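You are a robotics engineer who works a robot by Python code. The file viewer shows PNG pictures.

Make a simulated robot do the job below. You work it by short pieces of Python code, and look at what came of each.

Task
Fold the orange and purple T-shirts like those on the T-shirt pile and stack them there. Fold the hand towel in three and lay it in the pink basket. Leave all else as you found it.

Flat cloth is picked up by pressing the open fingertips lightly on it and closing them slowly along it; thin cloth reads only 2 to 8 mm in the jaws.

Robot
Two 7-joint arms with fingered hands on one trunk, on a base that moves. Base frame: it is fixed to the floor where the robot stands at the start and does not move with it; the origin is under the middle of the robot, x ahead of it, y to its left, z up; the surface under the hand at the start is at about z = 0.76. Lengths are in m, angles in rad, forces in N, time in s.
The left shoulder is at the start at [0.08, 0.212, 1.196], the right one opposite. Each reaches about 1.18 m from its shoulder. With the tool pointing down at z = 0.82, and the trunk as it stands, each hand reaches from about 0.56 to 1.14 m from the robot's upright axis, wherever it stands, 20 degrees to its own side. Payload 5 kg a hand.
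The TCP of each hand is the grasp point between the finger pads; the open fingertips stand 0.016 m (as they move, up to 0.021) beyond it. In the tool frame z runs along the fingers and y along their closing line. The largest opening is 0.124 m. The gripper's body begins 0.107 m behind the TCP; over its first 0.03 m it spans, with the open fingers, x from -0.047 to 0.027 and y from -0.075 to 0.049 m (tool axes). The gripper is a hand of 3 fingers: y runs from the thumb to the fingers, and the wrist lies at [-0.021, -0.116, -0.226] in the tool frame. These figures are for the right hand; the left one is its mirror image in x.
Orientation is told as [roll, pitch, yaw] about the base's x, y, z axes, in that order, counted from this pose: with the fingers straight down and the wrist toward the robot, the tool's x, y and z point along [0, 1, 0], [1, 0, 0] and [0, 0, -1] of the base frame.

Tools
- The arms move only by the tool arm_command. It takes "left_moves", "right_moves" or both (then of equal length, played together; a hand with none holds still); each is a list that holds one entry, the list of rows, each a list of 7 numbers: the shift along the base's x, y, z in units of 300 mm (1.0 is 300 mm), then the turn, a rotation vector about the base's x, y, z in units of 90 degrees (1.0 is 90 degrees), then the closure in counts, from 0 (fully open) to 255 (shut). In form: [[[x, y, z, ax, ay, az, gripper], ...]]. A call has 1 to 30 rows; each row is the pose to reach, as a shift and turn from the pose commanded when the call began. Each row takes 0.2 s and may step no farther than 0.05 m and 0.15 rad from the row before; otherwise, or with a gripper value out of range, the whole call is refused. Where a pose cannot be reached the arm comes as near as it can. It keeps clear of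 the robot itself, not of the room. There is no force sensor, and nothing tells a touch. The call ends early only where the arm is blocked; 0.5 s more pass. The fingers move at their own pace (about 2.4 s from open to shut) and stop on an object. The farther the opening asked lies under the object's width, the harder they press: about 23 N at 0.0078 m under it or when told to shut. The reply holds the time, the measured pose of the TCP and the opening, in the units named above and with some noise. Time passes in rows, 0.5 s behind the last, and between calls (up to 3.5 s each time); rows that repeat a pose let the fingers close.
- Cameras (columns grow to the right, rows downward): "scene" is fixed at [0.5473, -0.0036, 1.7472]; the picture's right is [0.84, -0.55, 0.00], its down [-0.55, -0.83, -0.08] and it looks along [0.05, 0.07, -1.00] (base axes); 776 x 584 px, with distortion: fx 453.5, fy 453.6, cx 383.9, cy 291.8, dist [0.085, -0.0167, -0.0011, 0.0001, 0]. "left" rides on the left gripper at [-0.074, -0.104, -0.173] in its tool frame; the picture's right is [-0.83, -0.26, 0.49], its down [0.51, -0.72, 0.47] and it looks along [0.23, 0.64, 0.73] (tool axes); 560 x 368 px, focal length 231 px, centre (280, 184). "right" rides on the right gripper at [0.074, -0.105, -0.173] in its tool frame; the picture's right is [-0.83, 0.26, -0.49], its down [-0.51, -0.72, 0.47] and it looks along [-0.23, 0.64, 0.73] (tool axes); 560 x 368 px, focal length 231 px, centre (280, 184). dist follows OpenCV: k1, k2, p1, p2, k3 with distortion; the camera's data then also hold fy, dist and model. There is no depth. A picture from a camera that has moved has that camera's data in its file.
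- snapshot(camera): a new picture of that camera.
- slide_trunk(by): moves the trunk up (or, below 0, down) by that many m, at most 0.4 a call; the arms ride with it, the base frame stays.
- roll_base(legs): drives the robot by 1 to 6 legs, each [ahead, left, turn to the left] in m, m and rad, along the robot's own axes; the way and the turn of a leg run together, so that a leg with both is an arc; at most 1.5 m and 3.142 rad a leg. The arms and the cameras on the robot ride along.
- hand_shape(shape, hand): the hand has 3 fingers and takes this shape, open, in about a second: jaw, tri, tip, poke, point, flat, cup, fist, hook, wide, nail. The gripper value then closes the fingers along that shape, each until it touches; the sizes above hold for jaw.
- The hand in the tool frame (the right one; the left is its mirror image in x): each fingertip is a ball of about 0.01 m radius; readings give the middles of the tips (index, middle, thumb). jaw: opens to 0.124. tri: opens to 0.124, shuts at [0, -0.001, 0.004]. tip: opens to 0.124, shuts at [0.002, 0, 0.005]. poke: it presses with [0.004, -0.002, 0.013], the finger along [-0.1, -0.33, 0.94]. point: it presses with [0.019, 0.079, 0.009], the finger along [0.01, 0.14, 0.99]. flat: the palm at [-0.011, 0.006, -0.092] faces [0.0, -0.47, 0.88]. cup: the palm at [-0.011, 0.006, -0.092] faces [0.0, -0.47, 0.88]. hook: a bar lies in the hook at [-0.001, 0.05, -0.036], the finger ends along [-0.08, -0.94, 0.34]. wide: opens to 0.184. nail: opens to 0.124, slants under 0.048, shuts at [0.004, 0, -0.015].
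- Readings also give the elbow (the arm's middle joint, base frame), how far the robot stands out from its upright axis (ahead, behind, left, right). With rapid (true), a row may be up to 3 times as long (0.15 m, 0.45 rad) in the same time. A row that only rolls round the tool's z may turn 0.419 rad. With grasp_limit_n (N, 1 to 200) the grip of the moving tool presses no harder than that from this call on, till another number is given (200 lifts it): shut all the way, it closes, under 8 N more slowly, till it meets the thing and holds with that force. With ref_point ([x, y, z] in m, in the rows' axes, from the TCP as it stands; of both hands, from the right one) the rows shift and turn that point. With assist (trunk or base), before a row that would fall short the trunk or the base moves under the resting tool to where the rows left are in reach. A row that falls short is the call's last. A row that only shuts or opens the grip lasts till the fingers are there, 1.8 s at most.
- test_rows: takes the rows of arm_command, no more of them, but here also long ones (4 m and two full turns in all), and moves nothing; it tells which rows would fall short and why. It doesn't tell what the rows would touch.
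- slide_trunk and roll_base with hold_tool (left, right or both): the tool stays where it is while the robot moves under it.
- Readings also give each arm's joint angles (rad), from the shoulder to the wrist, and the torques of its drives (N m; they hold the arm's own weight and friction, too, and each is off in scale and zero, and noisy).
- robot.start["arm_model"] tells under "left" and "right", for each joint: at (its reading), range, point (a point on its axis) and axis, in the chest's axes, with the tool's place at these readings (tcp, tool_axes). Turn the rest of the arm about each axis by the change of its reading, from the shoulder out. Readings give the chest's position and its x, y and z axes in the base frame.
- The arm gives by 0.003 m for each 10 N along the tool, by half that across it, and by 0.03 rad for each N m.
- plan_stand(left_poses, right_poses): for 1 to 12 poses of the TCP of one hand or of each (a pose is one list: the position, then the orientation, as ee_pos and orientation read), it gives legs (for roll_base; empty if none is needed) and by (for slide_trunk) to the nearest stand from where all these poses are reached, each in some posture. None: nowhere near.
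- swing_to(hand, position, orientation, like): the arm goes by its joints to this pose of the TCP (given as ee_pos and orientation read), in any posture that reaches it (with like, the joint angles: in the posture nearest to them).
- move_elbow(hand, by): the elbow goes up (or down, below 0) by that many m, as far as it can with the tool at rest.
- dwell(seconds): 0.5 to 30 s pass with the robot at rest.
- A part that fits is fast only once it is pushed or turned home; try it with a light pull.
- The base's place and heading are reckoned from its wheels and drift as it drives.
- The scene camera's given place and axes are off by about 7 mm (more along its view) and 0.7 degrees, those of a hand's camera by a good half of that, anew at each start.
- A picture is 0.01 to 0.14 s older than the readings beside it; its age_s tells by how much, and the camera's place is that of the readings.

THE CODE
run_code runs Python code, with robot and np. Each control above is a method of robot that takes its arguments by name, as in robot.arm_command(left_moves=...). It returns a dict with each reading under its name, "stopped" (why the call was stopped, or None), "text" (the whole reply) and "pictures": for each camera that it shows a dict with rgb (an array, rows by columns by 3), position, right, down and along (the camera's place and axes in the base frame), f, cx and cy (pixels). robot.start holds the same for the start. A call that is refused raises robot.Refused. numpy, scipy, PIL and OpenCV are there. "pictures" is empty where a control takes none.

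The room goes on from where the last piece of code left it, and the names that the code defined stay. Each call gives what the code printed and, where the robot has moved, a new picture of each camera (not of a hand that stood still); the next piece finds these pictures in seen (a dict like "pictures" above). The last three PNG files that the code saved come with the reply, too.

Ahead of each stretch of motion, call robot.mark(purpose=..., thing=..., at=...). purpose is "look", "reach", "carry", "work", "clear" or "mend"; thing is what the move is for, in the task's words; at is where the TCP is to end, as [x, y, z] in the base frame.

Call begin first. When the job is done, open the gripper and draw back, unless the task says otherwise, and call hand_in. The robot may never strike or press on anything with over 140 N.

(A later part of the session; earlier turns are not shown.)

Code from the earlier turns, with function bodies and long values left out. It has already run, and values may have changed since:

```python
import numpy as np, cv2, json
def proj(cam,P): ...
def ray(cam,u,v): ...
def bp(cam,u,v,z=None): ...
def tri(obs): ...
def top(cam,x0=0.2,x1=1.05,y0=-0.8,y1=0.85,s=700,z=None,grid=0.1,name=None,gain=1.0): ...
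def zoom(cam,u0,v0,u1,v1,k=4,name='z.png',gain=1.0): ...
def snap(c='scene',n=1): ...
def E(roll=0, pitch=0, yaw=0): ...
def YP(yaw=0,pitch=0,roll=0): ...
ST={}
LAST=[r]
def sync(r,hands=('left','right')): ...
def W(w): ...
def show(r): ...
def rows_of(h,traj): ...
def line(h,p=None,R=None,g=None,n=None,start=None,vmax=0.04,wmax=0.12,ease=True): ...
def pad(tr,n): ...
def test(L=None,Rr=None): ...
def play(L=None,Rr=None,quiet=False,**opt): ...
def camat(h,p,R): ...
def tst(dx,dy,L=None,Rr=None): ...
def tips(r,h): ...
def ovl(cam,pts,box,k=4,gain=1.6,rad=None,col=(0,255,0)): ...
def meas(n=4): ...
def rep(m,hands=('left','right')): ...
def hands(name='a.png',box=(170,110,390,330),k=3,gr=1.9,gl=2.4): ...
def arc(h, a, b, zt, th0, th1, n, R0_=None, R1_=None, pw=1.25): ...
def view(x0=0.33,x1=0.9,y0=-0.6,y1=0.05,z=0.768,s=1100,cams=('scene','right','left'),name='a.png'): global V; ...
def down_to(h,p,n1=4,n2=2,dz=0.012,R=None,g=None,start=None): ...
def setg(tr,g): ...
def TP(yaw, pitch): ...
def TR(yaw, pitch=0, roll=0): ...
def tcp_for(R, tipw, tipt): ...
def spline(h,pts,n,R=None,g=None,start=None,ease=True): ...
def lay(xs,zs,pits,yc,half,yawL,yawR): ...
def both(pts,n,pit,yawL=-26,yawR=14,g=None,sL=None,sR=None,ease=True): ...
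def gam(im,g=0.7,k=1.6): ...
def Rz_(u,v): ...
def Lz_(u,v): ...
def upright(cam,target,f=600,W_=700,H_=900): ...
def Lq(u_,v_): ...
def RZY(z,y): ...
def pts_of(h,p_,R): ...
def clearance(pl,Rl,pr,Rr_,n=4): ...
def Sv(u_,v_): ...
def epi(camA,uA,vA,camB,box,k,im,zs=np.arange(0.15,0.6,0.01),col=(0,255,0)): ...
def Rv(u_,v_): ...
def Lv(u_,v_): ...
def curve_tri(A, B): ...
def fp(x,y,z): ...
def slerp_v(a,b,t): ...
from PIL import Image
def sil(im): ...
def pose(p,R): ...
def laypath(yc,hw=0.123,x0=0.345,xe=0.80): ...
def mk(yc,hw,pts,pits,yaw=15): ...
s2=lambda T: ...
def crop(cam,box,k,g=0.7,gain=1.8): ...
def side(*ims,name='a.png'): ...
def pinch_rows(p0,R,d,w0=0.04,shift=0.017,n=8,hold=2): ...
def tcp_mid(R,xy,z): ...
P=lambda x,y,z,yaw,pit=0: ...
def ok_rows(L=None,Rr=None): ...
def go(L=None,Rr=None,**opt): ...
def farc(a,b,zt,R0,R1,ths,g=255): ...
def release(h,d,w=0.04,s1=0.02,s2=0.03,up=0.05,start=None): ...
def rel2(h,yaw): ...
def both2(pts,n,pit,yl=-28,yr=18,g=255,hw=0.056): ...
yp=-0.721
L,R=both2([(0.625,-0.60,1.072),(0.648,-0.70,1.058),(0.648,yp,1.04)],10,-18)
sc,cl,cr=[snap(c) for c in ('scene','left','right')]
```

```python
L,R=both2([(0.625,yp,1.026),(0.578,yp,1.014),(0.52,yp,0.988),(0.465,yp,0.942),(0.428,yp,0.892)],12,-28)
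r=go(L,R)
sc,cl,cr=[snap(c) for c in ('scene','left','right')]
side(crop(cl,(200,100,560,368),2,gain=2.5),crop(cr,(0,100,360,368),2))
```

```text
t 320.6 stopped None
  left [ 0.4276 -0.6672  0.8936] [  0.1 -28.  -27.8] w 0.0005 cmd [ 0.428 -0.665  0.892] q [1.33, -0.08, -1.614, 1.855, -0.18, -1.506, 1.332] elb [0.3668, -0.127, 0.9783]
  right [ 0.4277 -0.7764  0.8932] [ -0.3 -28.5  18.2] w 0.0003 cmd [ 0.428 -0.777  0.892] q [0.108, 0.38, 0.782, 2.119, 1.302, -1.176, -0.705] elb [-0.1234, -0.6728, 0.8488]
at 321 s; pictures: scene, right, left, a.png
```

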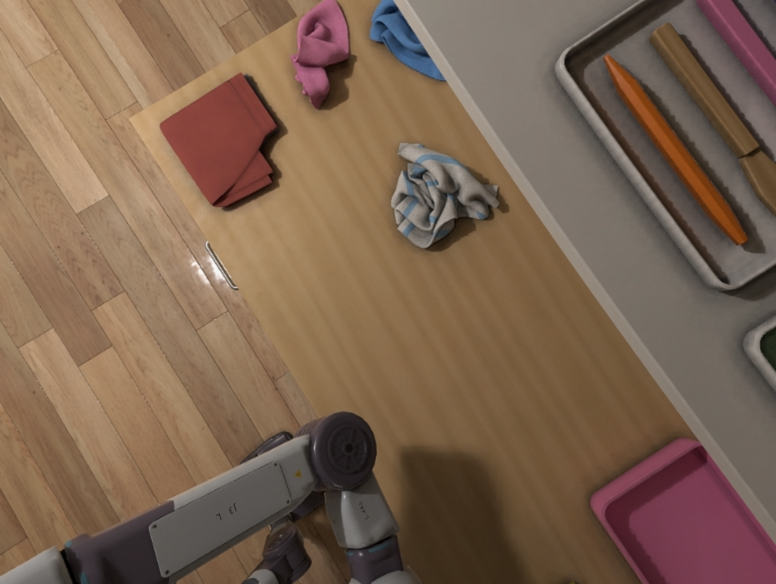

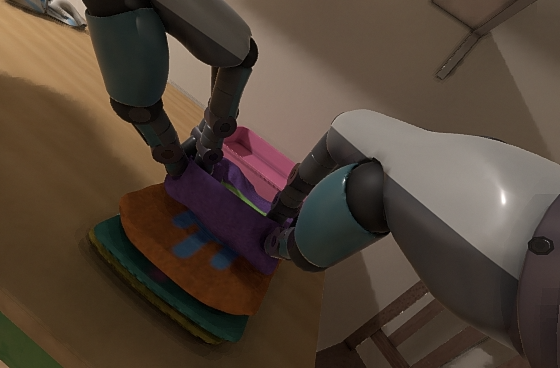

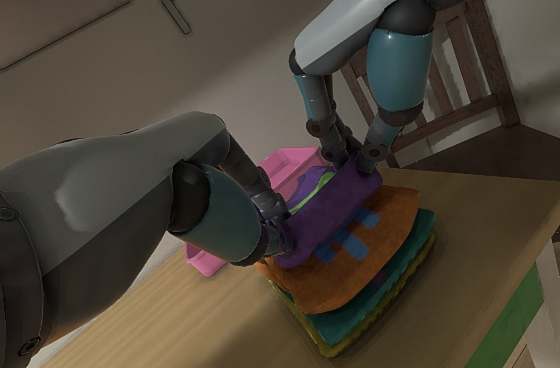

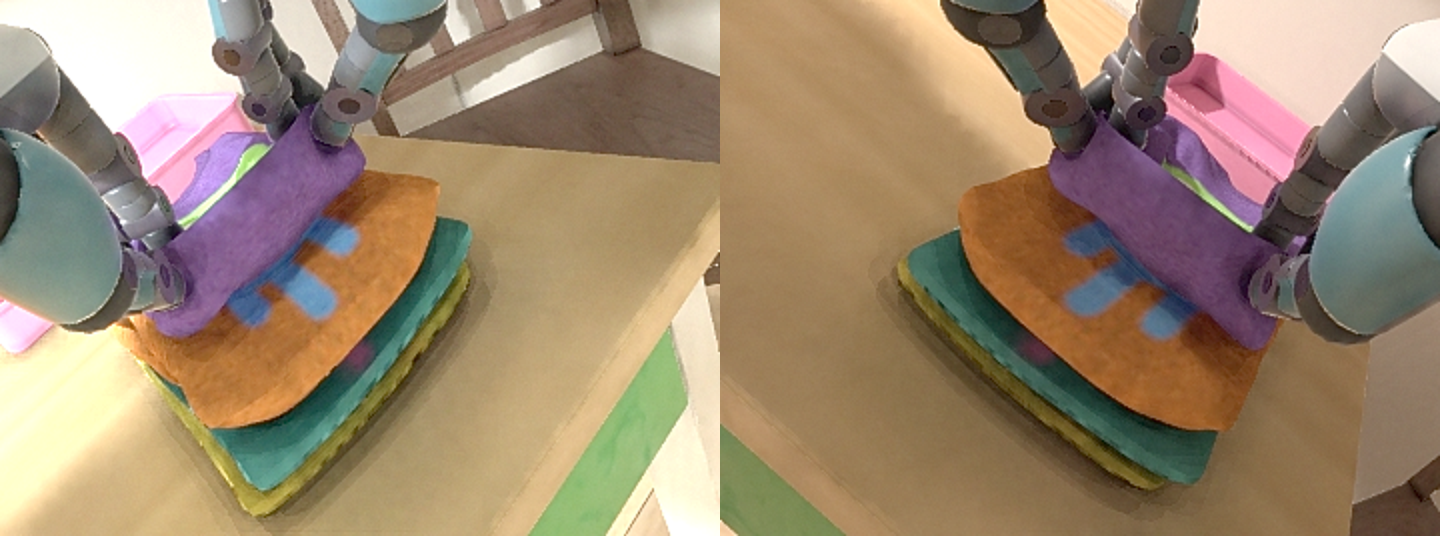

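```python
print('orange L',tri([(cl,305,312),(cr,120,203)]),'R',tri([(cl,418,192),(cr,254,314)]))
print('print',tri([(cl,362,257),(cr,176,254)]),tri([(cl,374,221),(cr,216,265)]))
print('teal',tri([(cl,331,345),(cr,94,231)]),tri([(cl,435,214),(cr,238,340)]))
print('purple corners',tri([(cl,287,268),(cr,166,184)]),tri([(cl,383,180),(cr,268,274)]))
print('far',[np.round(bp(cl,u,v,0.86),3) for u,v in [(298,178),(312,166),(333,168)]],[np.round(bp(cr,u,v,0.86),3) for u,v in [(224,158),(240,170),(262,196)]])
```

```text
orange L (array([ 0.40139926, -0.63946886,  0.82674975]), [0.0015, 0.0015]) R (array([ 0.39684513, -0.79950298,  0.83103378]), [0.001, 0.001])
print (array([ 0.39901203, -0.71162107,  0.82457164]), [0.0011, 0.0011]) (array([ 0.40735473, -0.74645139,  0.83617466]), [0.0011, 0.0011])
teal (array([ 0.38707733, -0.63776156,  0.79497236]), [0.001, 0.001]) (array([ 0.39438426, -0.80438135,  0.79667415]), [0.0003, 0.0003])
purple corners (array([ 0.43330657, -0.65291055,  0.85067101]), [0.0006, 0.0006]) (array([ 0.42474522, -0.79049712,  0.85050334]), [0.0006, 0.0006])
far [array([ 0.566, -0.759,  0.86 ]), array([ 0.565, -0.79 ,  0.86 ]), array([ 0.509, -0.791,  0.86 ])] [array([ 0.556, -0.647,  0.86 ]), array([ 0.558, -0.678,  0.86 ]), array([ 0.533, -0.731,  0.86 ])]
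at 321 s; pictures: none, as the robot has not moved
```

```python
L,R=both2([(0.414,yp,0.876),(0.405,yp,0.866)],4,-32)
r=go(L,R,quiet=True)
robot.mark(purpose='clear',thing='purple T-shirt',at=[0.375,yp,0.96])
def rel3(h):
    p,Rk=ST[h]['p'].copy(),ST[h]['R']; g=W(0.032)
    T=[(p+np.array([-0.008,0,0.003])*a,Rk,255+(g-255)*a) for a in (0.33,0.67,1)]
    T+=[(p+np.array(d),Rk,g) for d in [(-0.018,0,0.007),(-0.028,0,0.02),(-0.032,0,0.045),(-0.028,0,0.075),(-0.02,0,0.095)]]
    return T
r=go(rel3('left'),rel3('right'))
sc,cl,cr=[snap(c) for c in ('scene','left','right')]
side(crop(cl,(200,100,560,368),2,gain=2.5),crop(cr,(0,100,360,368),2))
```

```text
t 324.8 stopped None
  left [ 0.3839 -0.6664  0.9613] [  0.  -32.2 -27.9] w 0.0332 cmd [ 0.385 -0.665  0.961] q [1.223, -0.127, -1.534, 1.977, -0.316, -1.618, 1.171] elb [0.3331, -0.1486, 0.9441]
  right [ 0.3853 -0.776   0.9608] [ -0.2 -32.1  18.2] w 0.0314 cmd [ 0.385 -0.777  0.961] q [0.045, 0.391, 0.916, 2.229, 1.424, -1.204, -0.651] elb [-0.1513, -0.683, 0.8632]
at 325 s; pictures: scene, right, left, a.png
```

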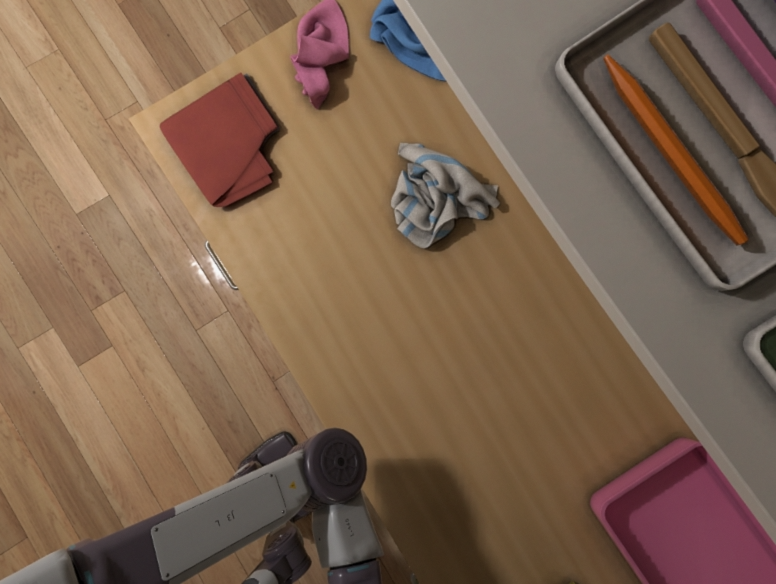

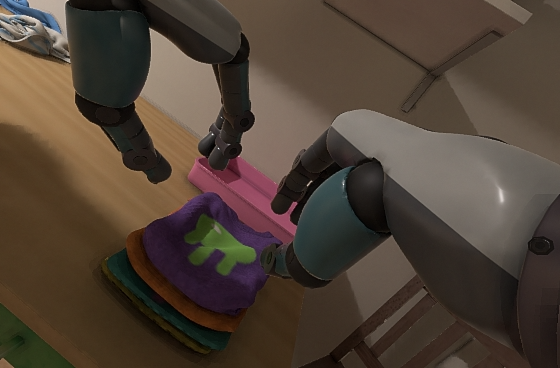

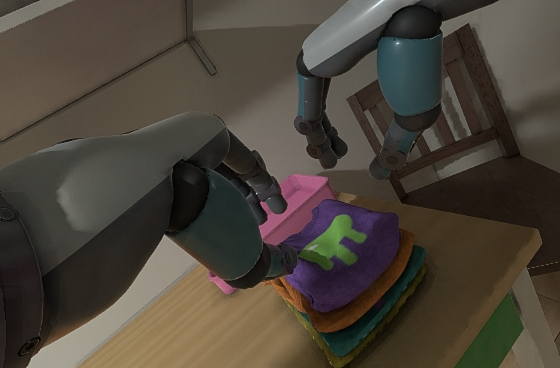

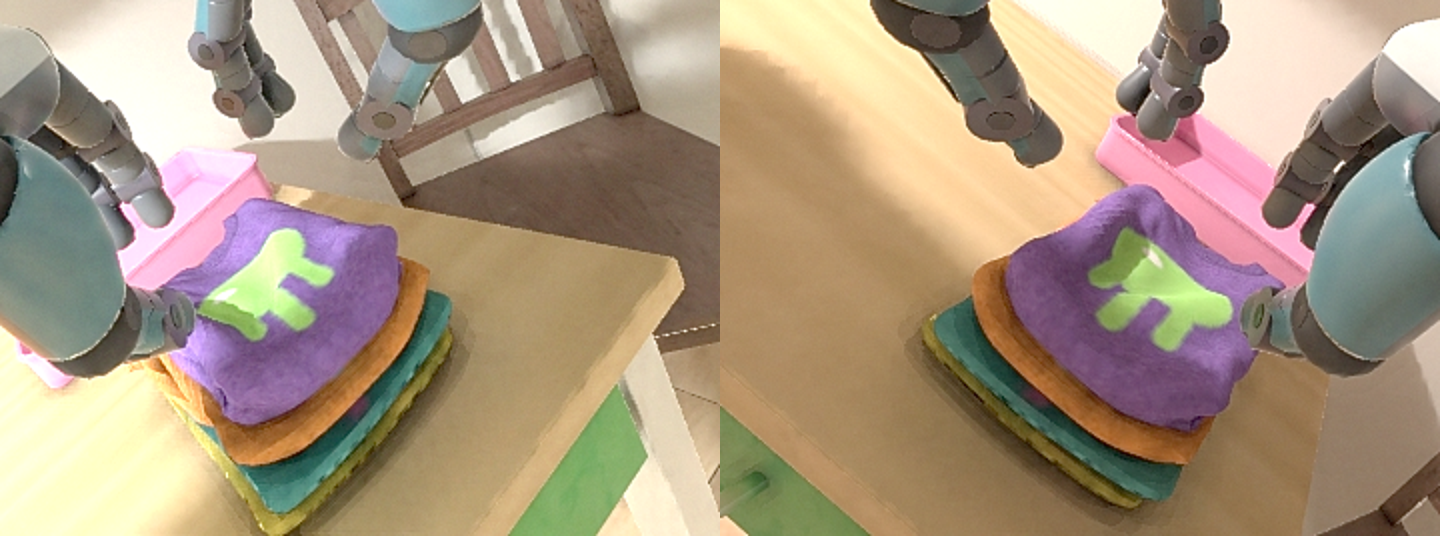

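```python
side(crop(cl,(255,180,425,340),5,gain=2.6),crop(cr,(115,175,295,335),5,gain=2.2))
print('spot',tri([(cl,312,249),(cr,217,229)]))
print('legs',tri([(cl,352,262),(cr,196,258)]),tri([(cl,361,238),(cr,224,270)]),tri([(cl,328,265),(cr,189,238)]),tri([(cl,345,219),(cr,250,256)]))
print('corners',tri([(cl,314,308),(cr,143,234)]),tri([(cl,398,217),(cr,240,311)]))
```

```text
spot (array([ 0.49123169, -0.70354468,  0.84947267]), [0.0006, 0.0006])
legs (array([ 0.40882682, -0.71779203,  0.85581471]), [0.001, 0.001]) (array([ 0.42412103, -0.75137427,  0.85618306]), [0.0008, 0.0008]) (array([ 0.42173586, -0.69496473,  0.86357446]), [0.0012, 0.0012]) (array([ 0.47153154, -0.76699598,  0.86121517]), [0.0007, 0.0007])
corners (array([ 0.40800022, -0.65004701,  0.84279423]), [0.0038, 0.0038]) (array([ 0.38677594, -0.79040044,  0.86605467]), [0.005, 0.005])
at 325 s; pictures: a.png
```

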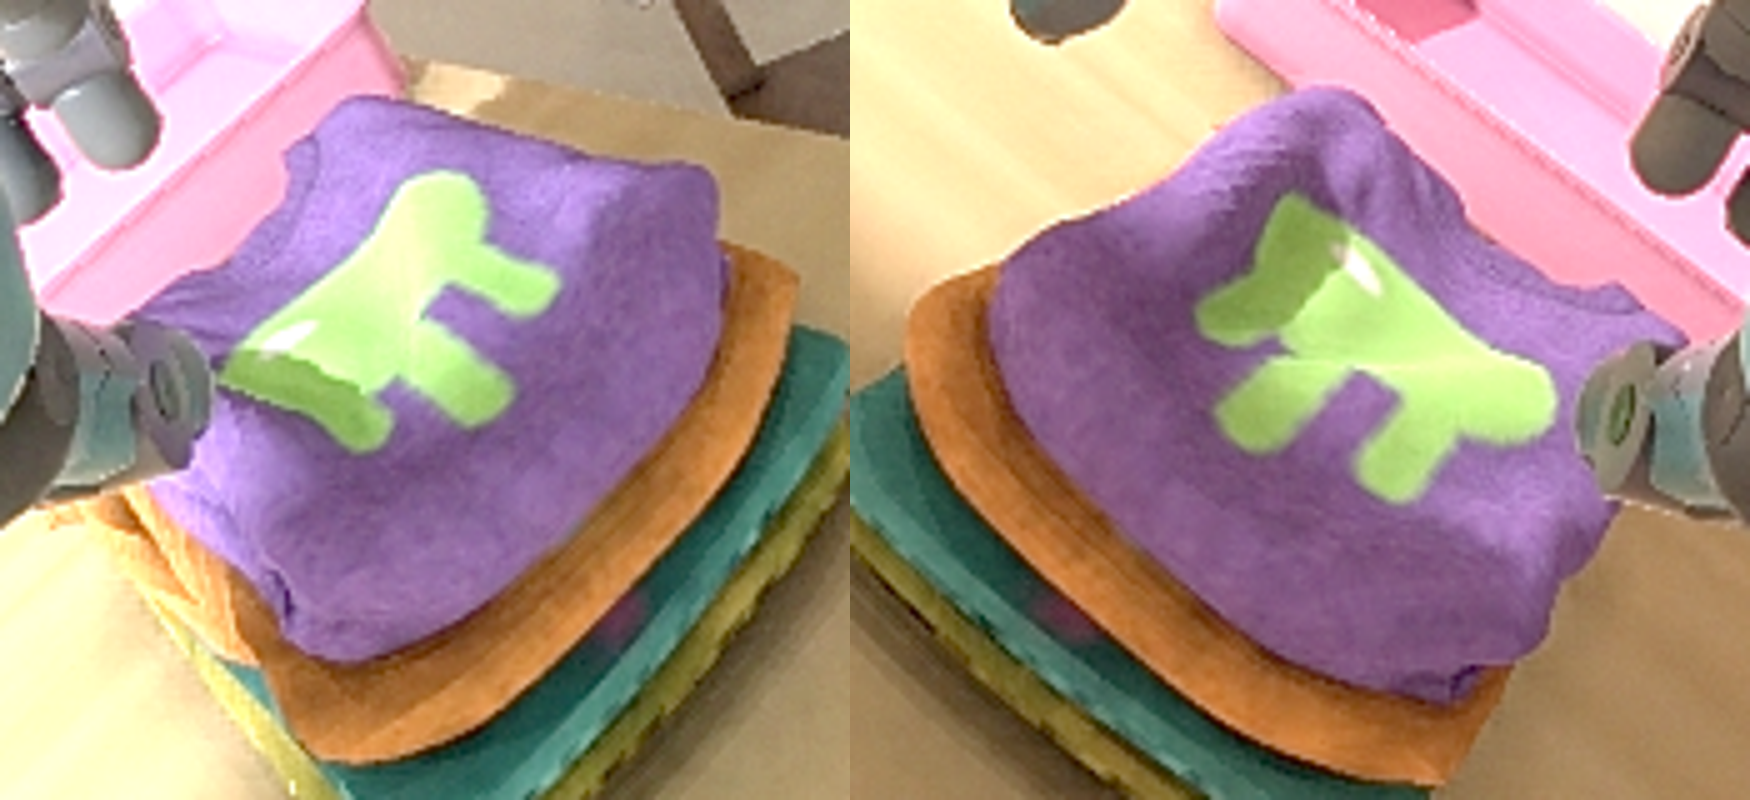

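```python
S=[snap('scene') for i in range(6)]
sc=dict(S[0]); sc['rgb']=np.mean([s['rgb'].astype(float) for s in S],0).astype(np.uint8)
side(crop(sc,(375,130,515,260),7,g=0.85,gain=1.25),crop(sc,(280,0,460,130),4,g=0.85,gain=1.3))
top(sc,0.64,1.0,0.02,0.38,s=2800,z=0.78,grid=0.02,name='b.png',gain=1.3)
```

```text
at 325 s; pictures: a.png, b.png
```

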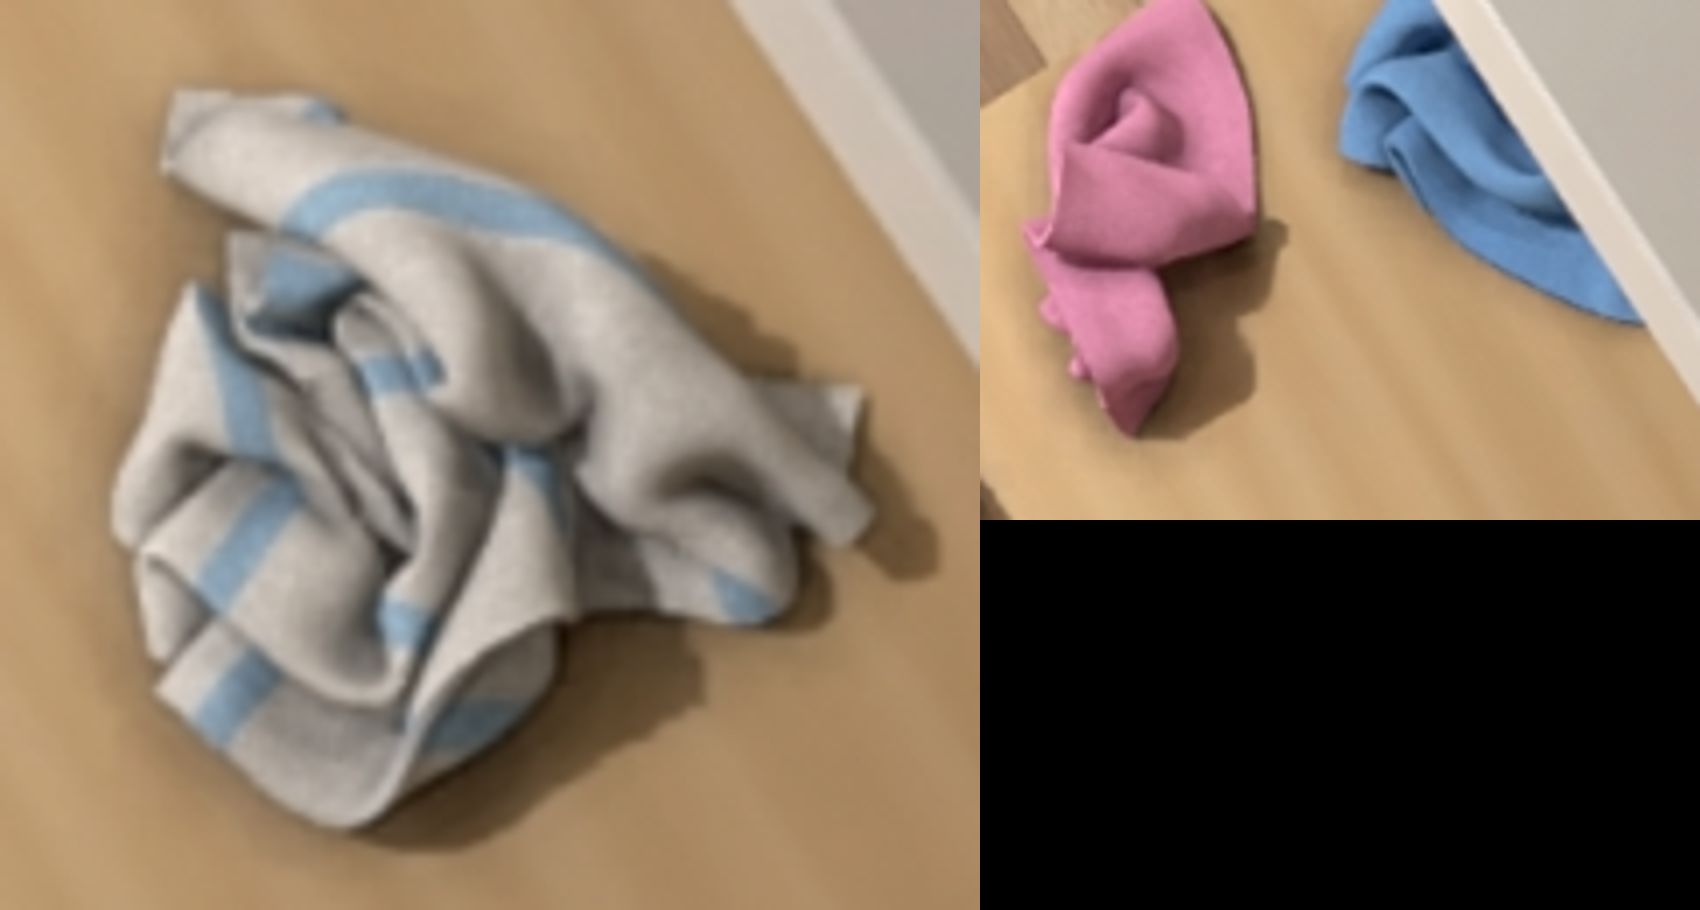

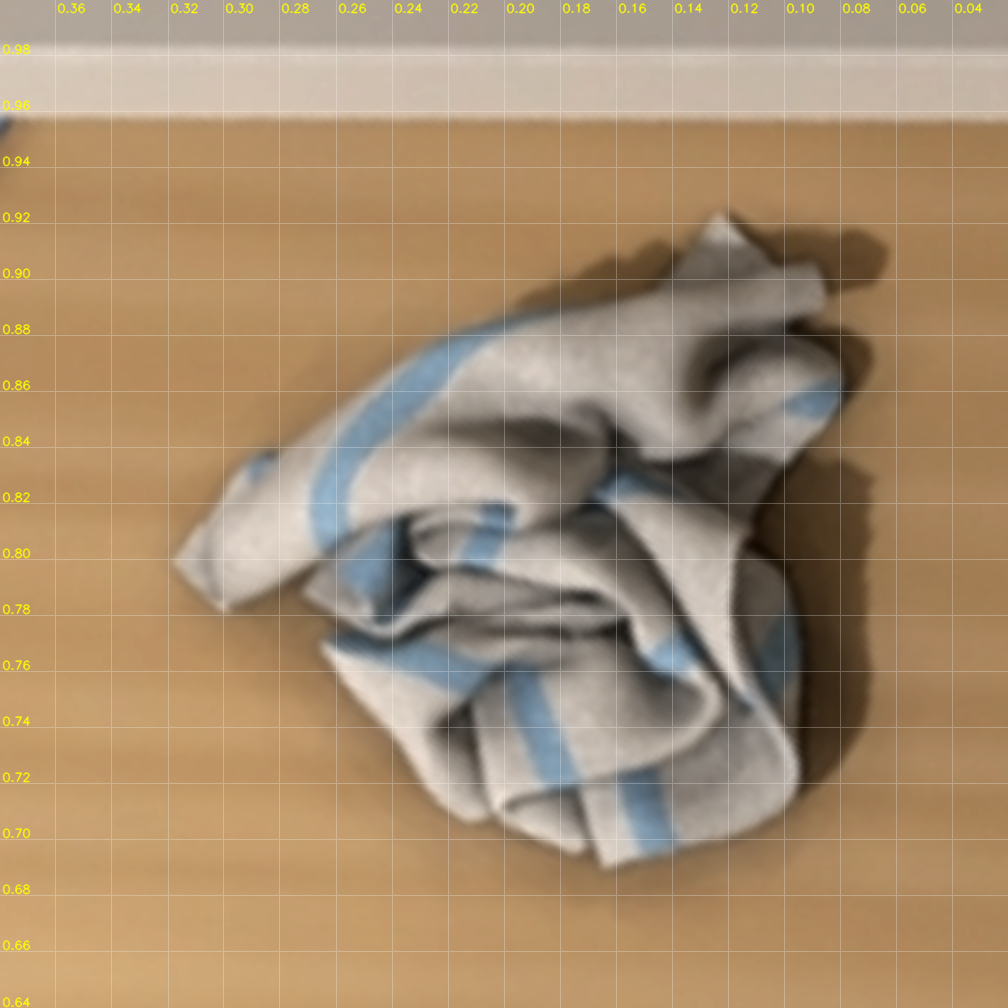

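```python
robot.mark(purpose='reach',thing='hand towel',at=[0.72,0.03,0.9])
gl=ST['left']['g']
r=robot.roll_base(legs=[[-0.01,0.33,0]]); sync(r); LAST[0]=r; ST['left']['g']=gl; ST['right']['g']=gl
print(r['stopped'],r['robot x, y, heading'],r['left_ee_pos'],r['right_ee_pos'])
L=spline('left',[[0.52,-0.15,0.97],[0.68,0.12,0.96]],12,R=TP(-30,-15),g=W(0.04))
R=spline('right',[[0.50,-0.36,0.97],[0.62,-0.2,0.95]],12,R=TP(22,-15),g=W(0.04))
L=spline('left',[[0.52,-0.15,0.97],[0.68,0.14,0.96],[0.80,0.37,0.91]],24,R=TP(-35,0),g=W(0.04))
R=spline('right',[[0.50,-0.34,0.97],[0.64,-0.16,0.95],[0.76,0.02,0.91]],24,R=TP(25,0),g=W(0.04))
r=go(L,R)
sc,cl,cr=[snap(c) for c in ('scene','left','right')]
side(crop(cl,(200,60,560,368),2,gain=1.8),crop(cr,(0,60,360,368),2,gain=1.4))
```

```text
None [-0.0788, 0.063, -0.006] [0.376, -0.3407, 0.9614] [0.3767, -0.4503, 0.9616]
t 334.5 stopped None
  left [0.7989 0.3707 0.9082] [ -0.2  -0.1 -35.1] w 0.0374 cmd [0.8  0.37 0.91] q [1.555, 0.846, -1.152, 1.34, 1.408, -0.946, -0.218] elb [0.3013, 0.6088, 1.1377]
  right [0.7606 0.0185 0.909 ] [-0.1 -0.1 25. ] w 0.0396 cmd [0.76 0.02 0.91] q [1.133, 0.208, -0.461, 1.573, 0.468, -1.466, 0.08] elb [0.3142, -0.233, 0.9341]
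at 334 s; pictures: scene, right, left, a.png
```

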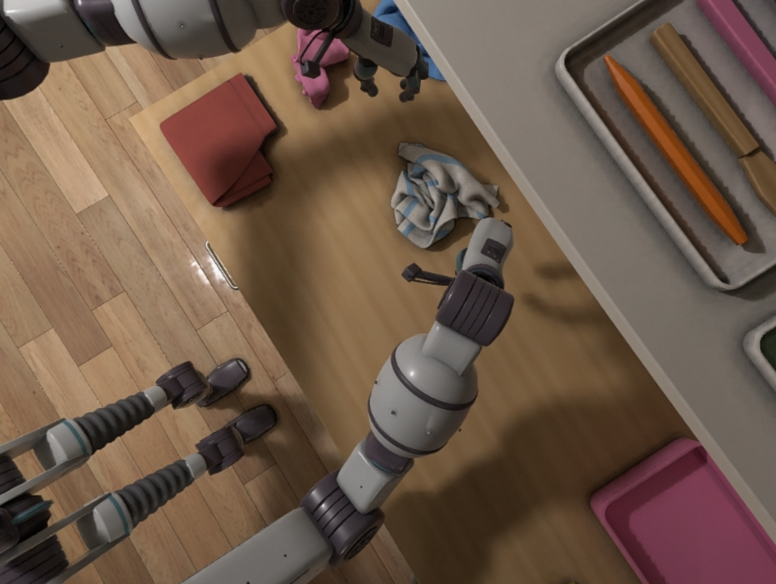

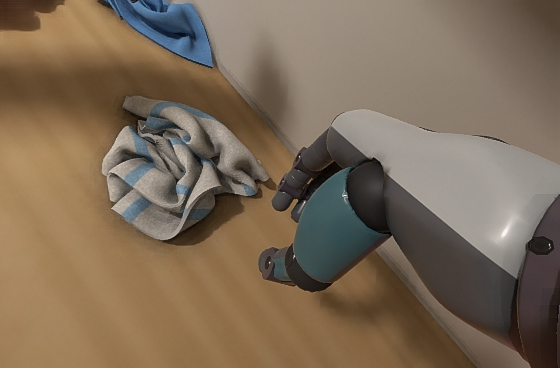

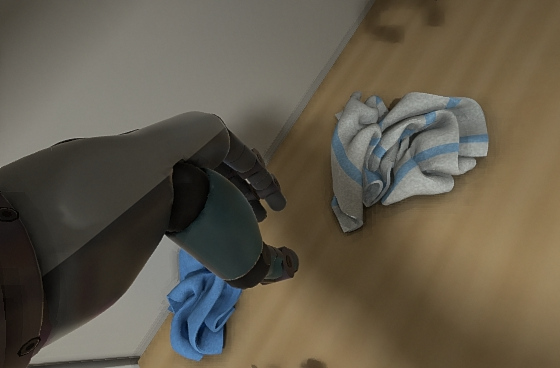

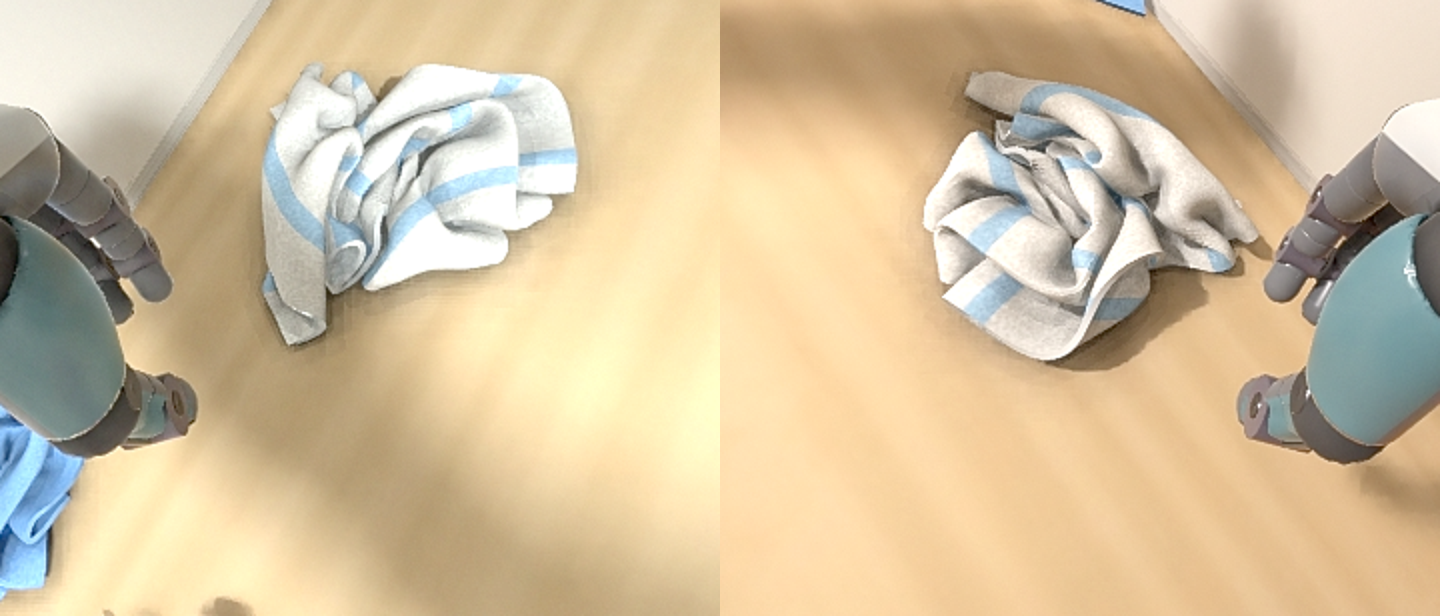

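```python
def avg(c,n=6):
    S=[snap(c) for i in range(n)]; o=dict(S[0]); o['rgb']=np.mean([s['rgb'].astype(float) for s in S],0).astype(np.uint8); return o
cl=avg('left'); cr=avg('right'); sc=avg('scene',3)
crop(cl,(315,80,505,245),6,g=0.9,gain=1.7).save('a.png')
crop(cr,(90,85,290,255),6,g=0.9,gain=1.45).save('b.png')
side(crop(cl,(140,230,270,368),5,g=0.9,gain=1.7),crop(cr,(80,0,240,90),5,g=0.9,gain=1.45),name='c.png')
```

```text
at 334 s; pictures: a.png, b.png, c.png
```

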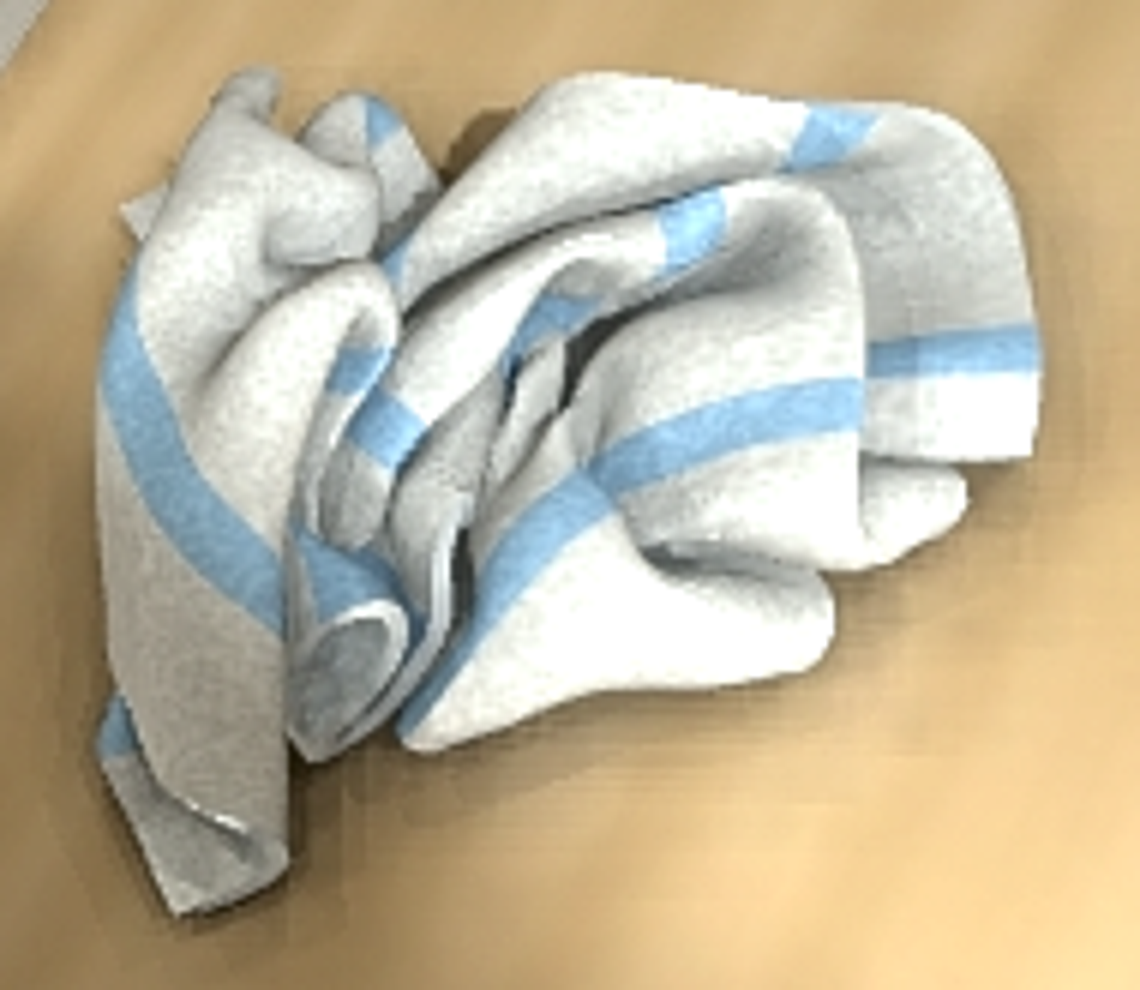

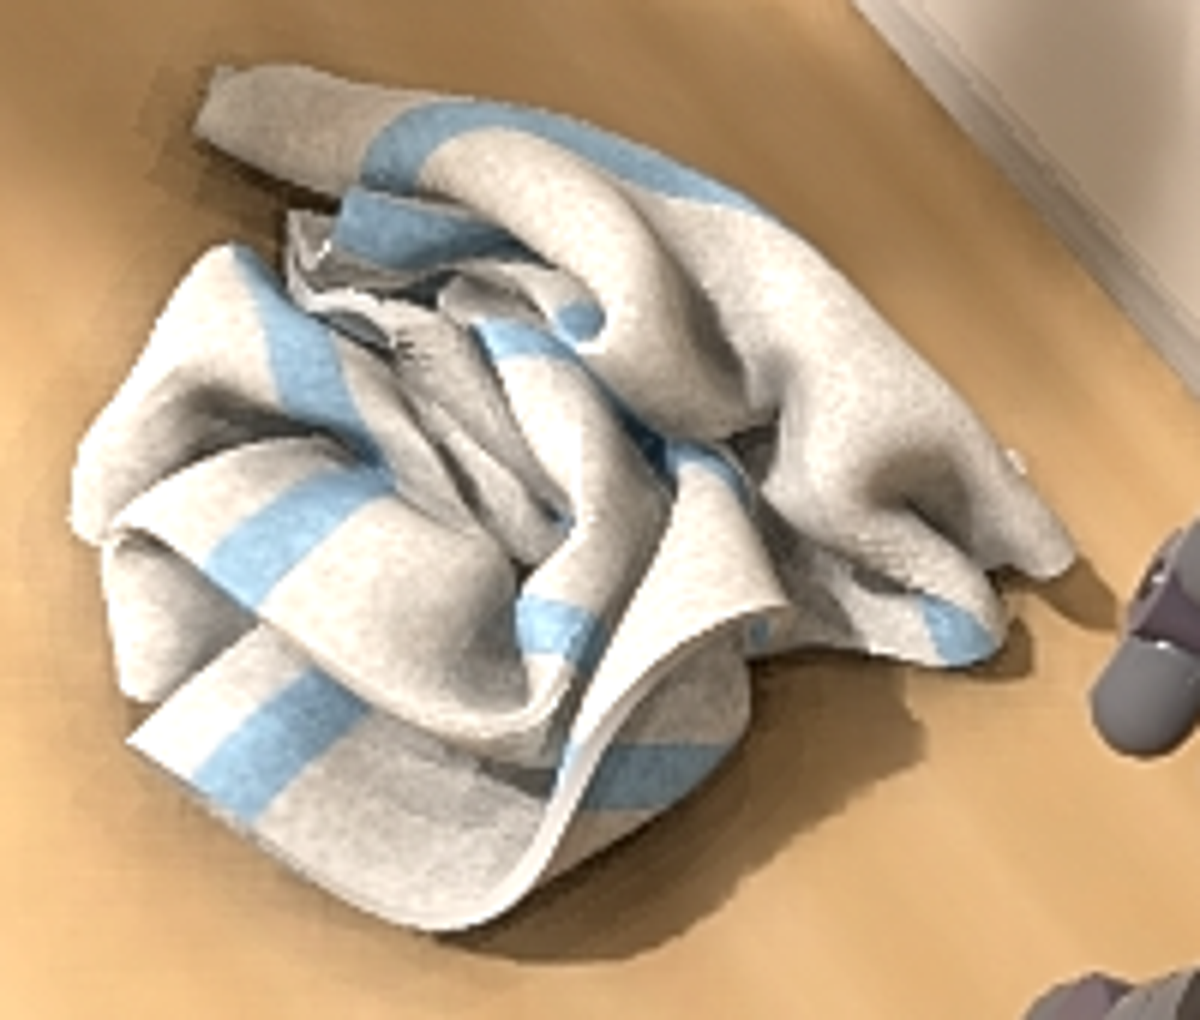

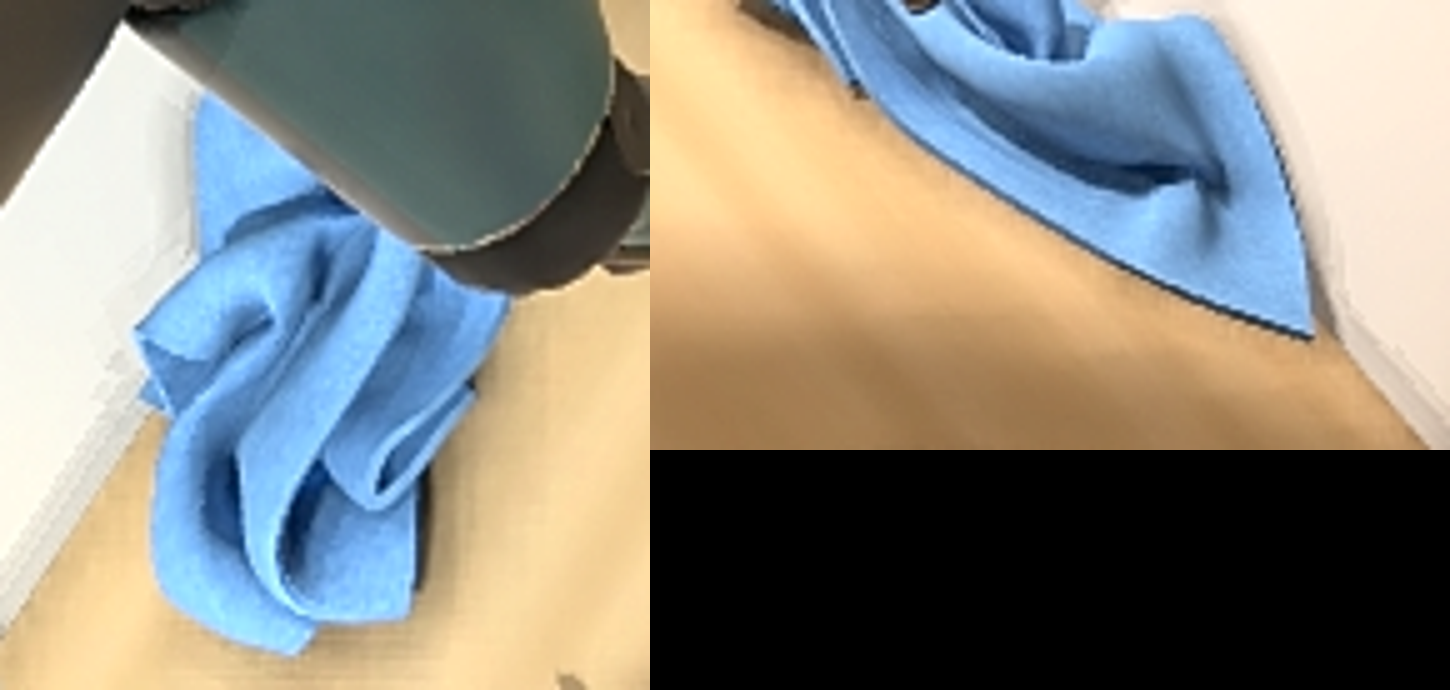

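```python
a_=lambda u,v:(cl,315+u/6,80+v/6); b_=lambda u,v:(cr,90+u/6,85+v/6); s_=lambda u,v:(sc,375+u/7,130+v/7)
def T(nm,*o):
    p,e=tri(list(o)); print(nm,np.round(p,3),e); return p
A=T('A',a_(1032,457),b_(128,742),s_(153,690))
T('s1 start',a_(1040,372),b_(192,787),s_(192,718)); T('s1 end',a_(1033,323),b_(255,825),s_(228,748))
T('hem bend',a_(940,110),b_(440,930),s_(345,828))
T('s2 start',a_(882,108),b_(556,800),s_(400,745))
T('hem top',a_(600,75),b_(785,605),s_(575,615))
B=T('B',a_(175,912),b_(218,68),s_(175,90))
T('B curl',a_(287,865),b_(195,130),s_(162,168))
T('B stripe',a_(103,757),s_(318,98))
C=T('C',a_(120,208),b_(1018,452),s_(866,388))
T('C roll',a_(255,70),b_(1065,570),s_(862,530))
T('s4',a_(378,100),b_(975,660),s_(760,620))
T('D?',a_(310,760),b_(290,212),s_(228,233))
T('apex',a_(410,745),b_(232,245),s_(193,285))
T('big stripe',a_(282,600),b_(385,180),s_(305,235))
```

```text
A [0.691 0.163 0.775] [0.0012, 0.0015, 0.0014]
s1 start [0.695 0.147 0.781] [0.0015, 0.0025, 0.002]
s1 end [0.699 0.135 0.779] [0.0015, 0.002, 0.0012]
hem bend [0.717 0.094 0.792] [0.0125, 0.0089, 0.0036]
s2 start [0.738 0.103 0.803] [0.0005, 0.0021, 0.0023]
hem top [0.796 0.108 0.816] [0.0056, 0.0013, 0.0051]
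B [0.801 0.321 0.767] [0.0019, 0.0029, 0.0015]
B curl [0.783 0.3   0.771] [0.0012, 0.0022, 0.0018]
B stripe [0.837 0.293 0.771] [0.0003, 0.0003]
C [0.929 0.124 0.768] [0.0014, 0.003, 0.0019]
C roll [0.897 0.084 0.787] [0.0021, 0.0026, 0.0006]
s4 [0.862 0.08  0.773] [0.0033, 0.0021, 0.0012]
D? [0.791 0.274 0.767] [0.0015, 0.0021, 0.0008]
apex [0.771 0.264 0.774] [0.0011, 0.0019, 0.0011]
big stripe [0.8   0.251 0.8  ] [0.002, 0.0039, 0.0019]
at 334 s; pictures: none, as the robot has not moved
```

```python
robot.mark(purpose='reach',thing='hand towel corner',at=[0.71,0.143,0.776])
RR=TP(20,0)
R=spline('right',[[0.715,0.09,0.88],[0.690,0.134,0.83]],7,R=RR,g=W(0.04))
r=go(None,R)
cr=avg('right',4); cl=avg('left',4)
dA=np.array([np.cos(np.radians(20)),np.sin(np.radians(20)),0]); tx=np.array([-dA[1],dA[0],0])
E=np.array([0.6985,0.139,0.775])
pts=[E+dA*0.02+tx*0.009,E+dA*0.02-tx*0.016,E+dA*0.032+tx*0.009,E+dA*0.032-tx*0.016,E-dA*0.028]
o1=ovl(cr,pts,(170,130,330,290),k=5,gain=1.4); o2=ovl(cl,pts,(420,80,520,190),k=7,gain=1.6)
side(Image.fromarray(np.array(o1)),Image.fromarray(np.array(o2)))
```

```text
t 336.4 stopped None
  left [0.7989 0.3704 0.9083] [ -0.2  -0.1 -35.1] w 0.0374 cmd [0.8  0.37 0.91] q [1.555, 0.846, -1.152, 1.34, 1.408, -0.946, -0.218] elb [0.3013, 0.6088, 1.1377]
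  right [0.6891 0.1351 0.8297] [-0.1  0.2 20.1] w 0.0396 cmd [0.69  0.134 0.83 ] q [1.082, 0.204, -0.764, 1.641, 0.33, -1.389, 0.454] elb [0.2934, -0.2229, 0.9108]
at 336 s; pictures: scene, right, a.png
```

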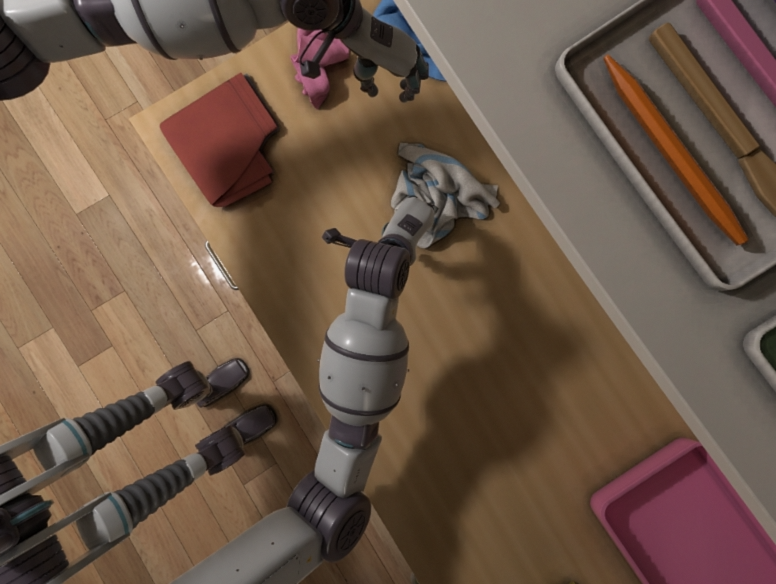

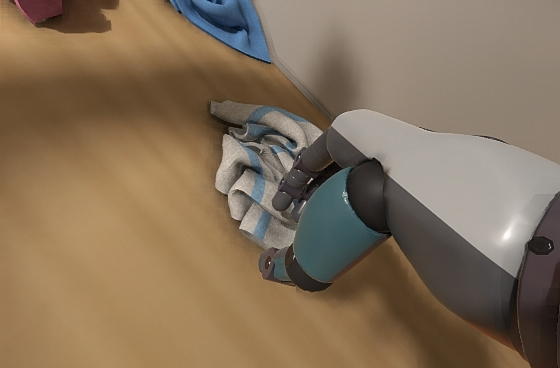

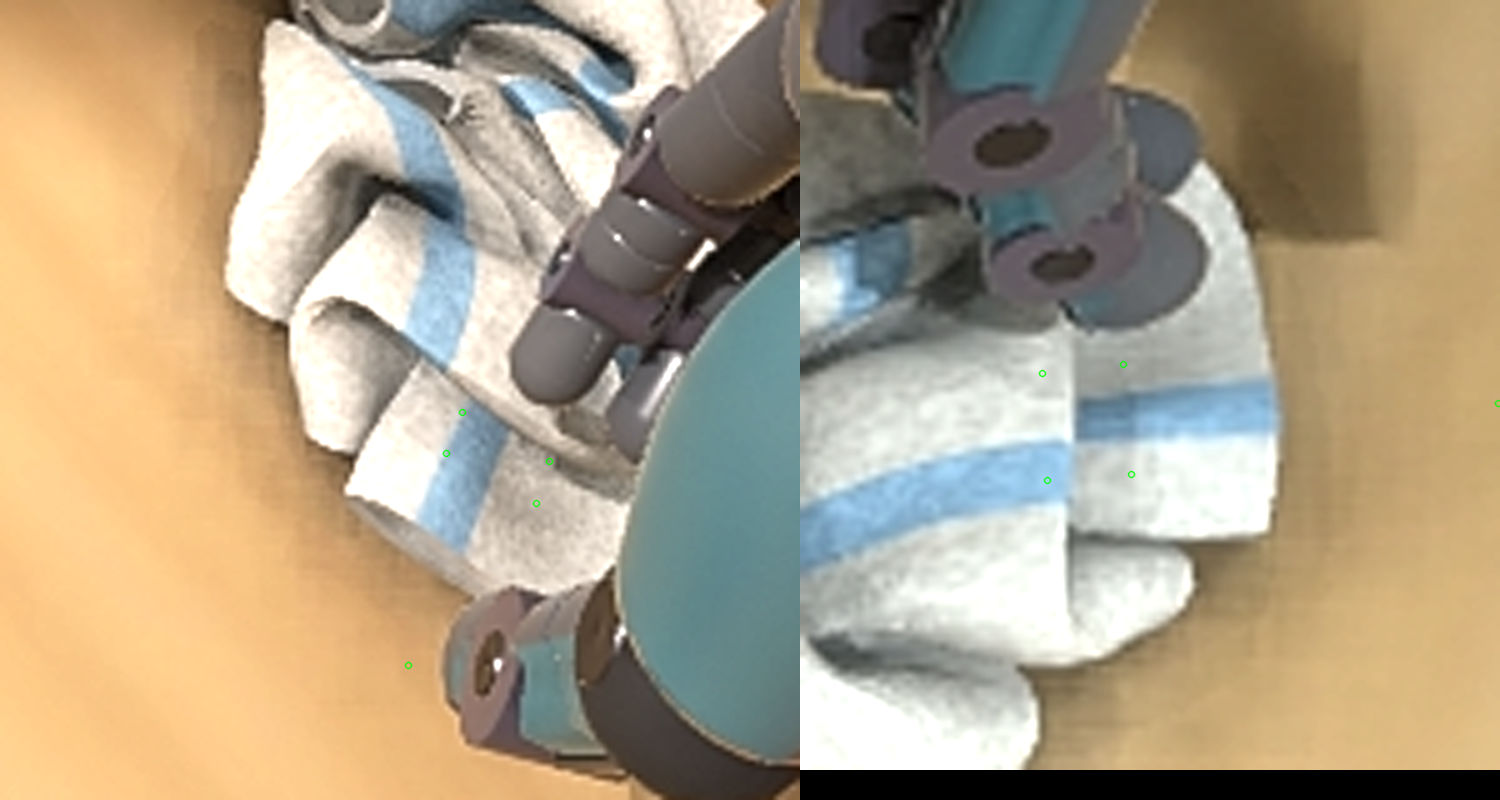

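```python
cr=avg('right',10)
side(crop(cr,(222,195,292,265),14,g=0.9,gain=1.3))
```

```text
at 336 s; pictures: a.png
```

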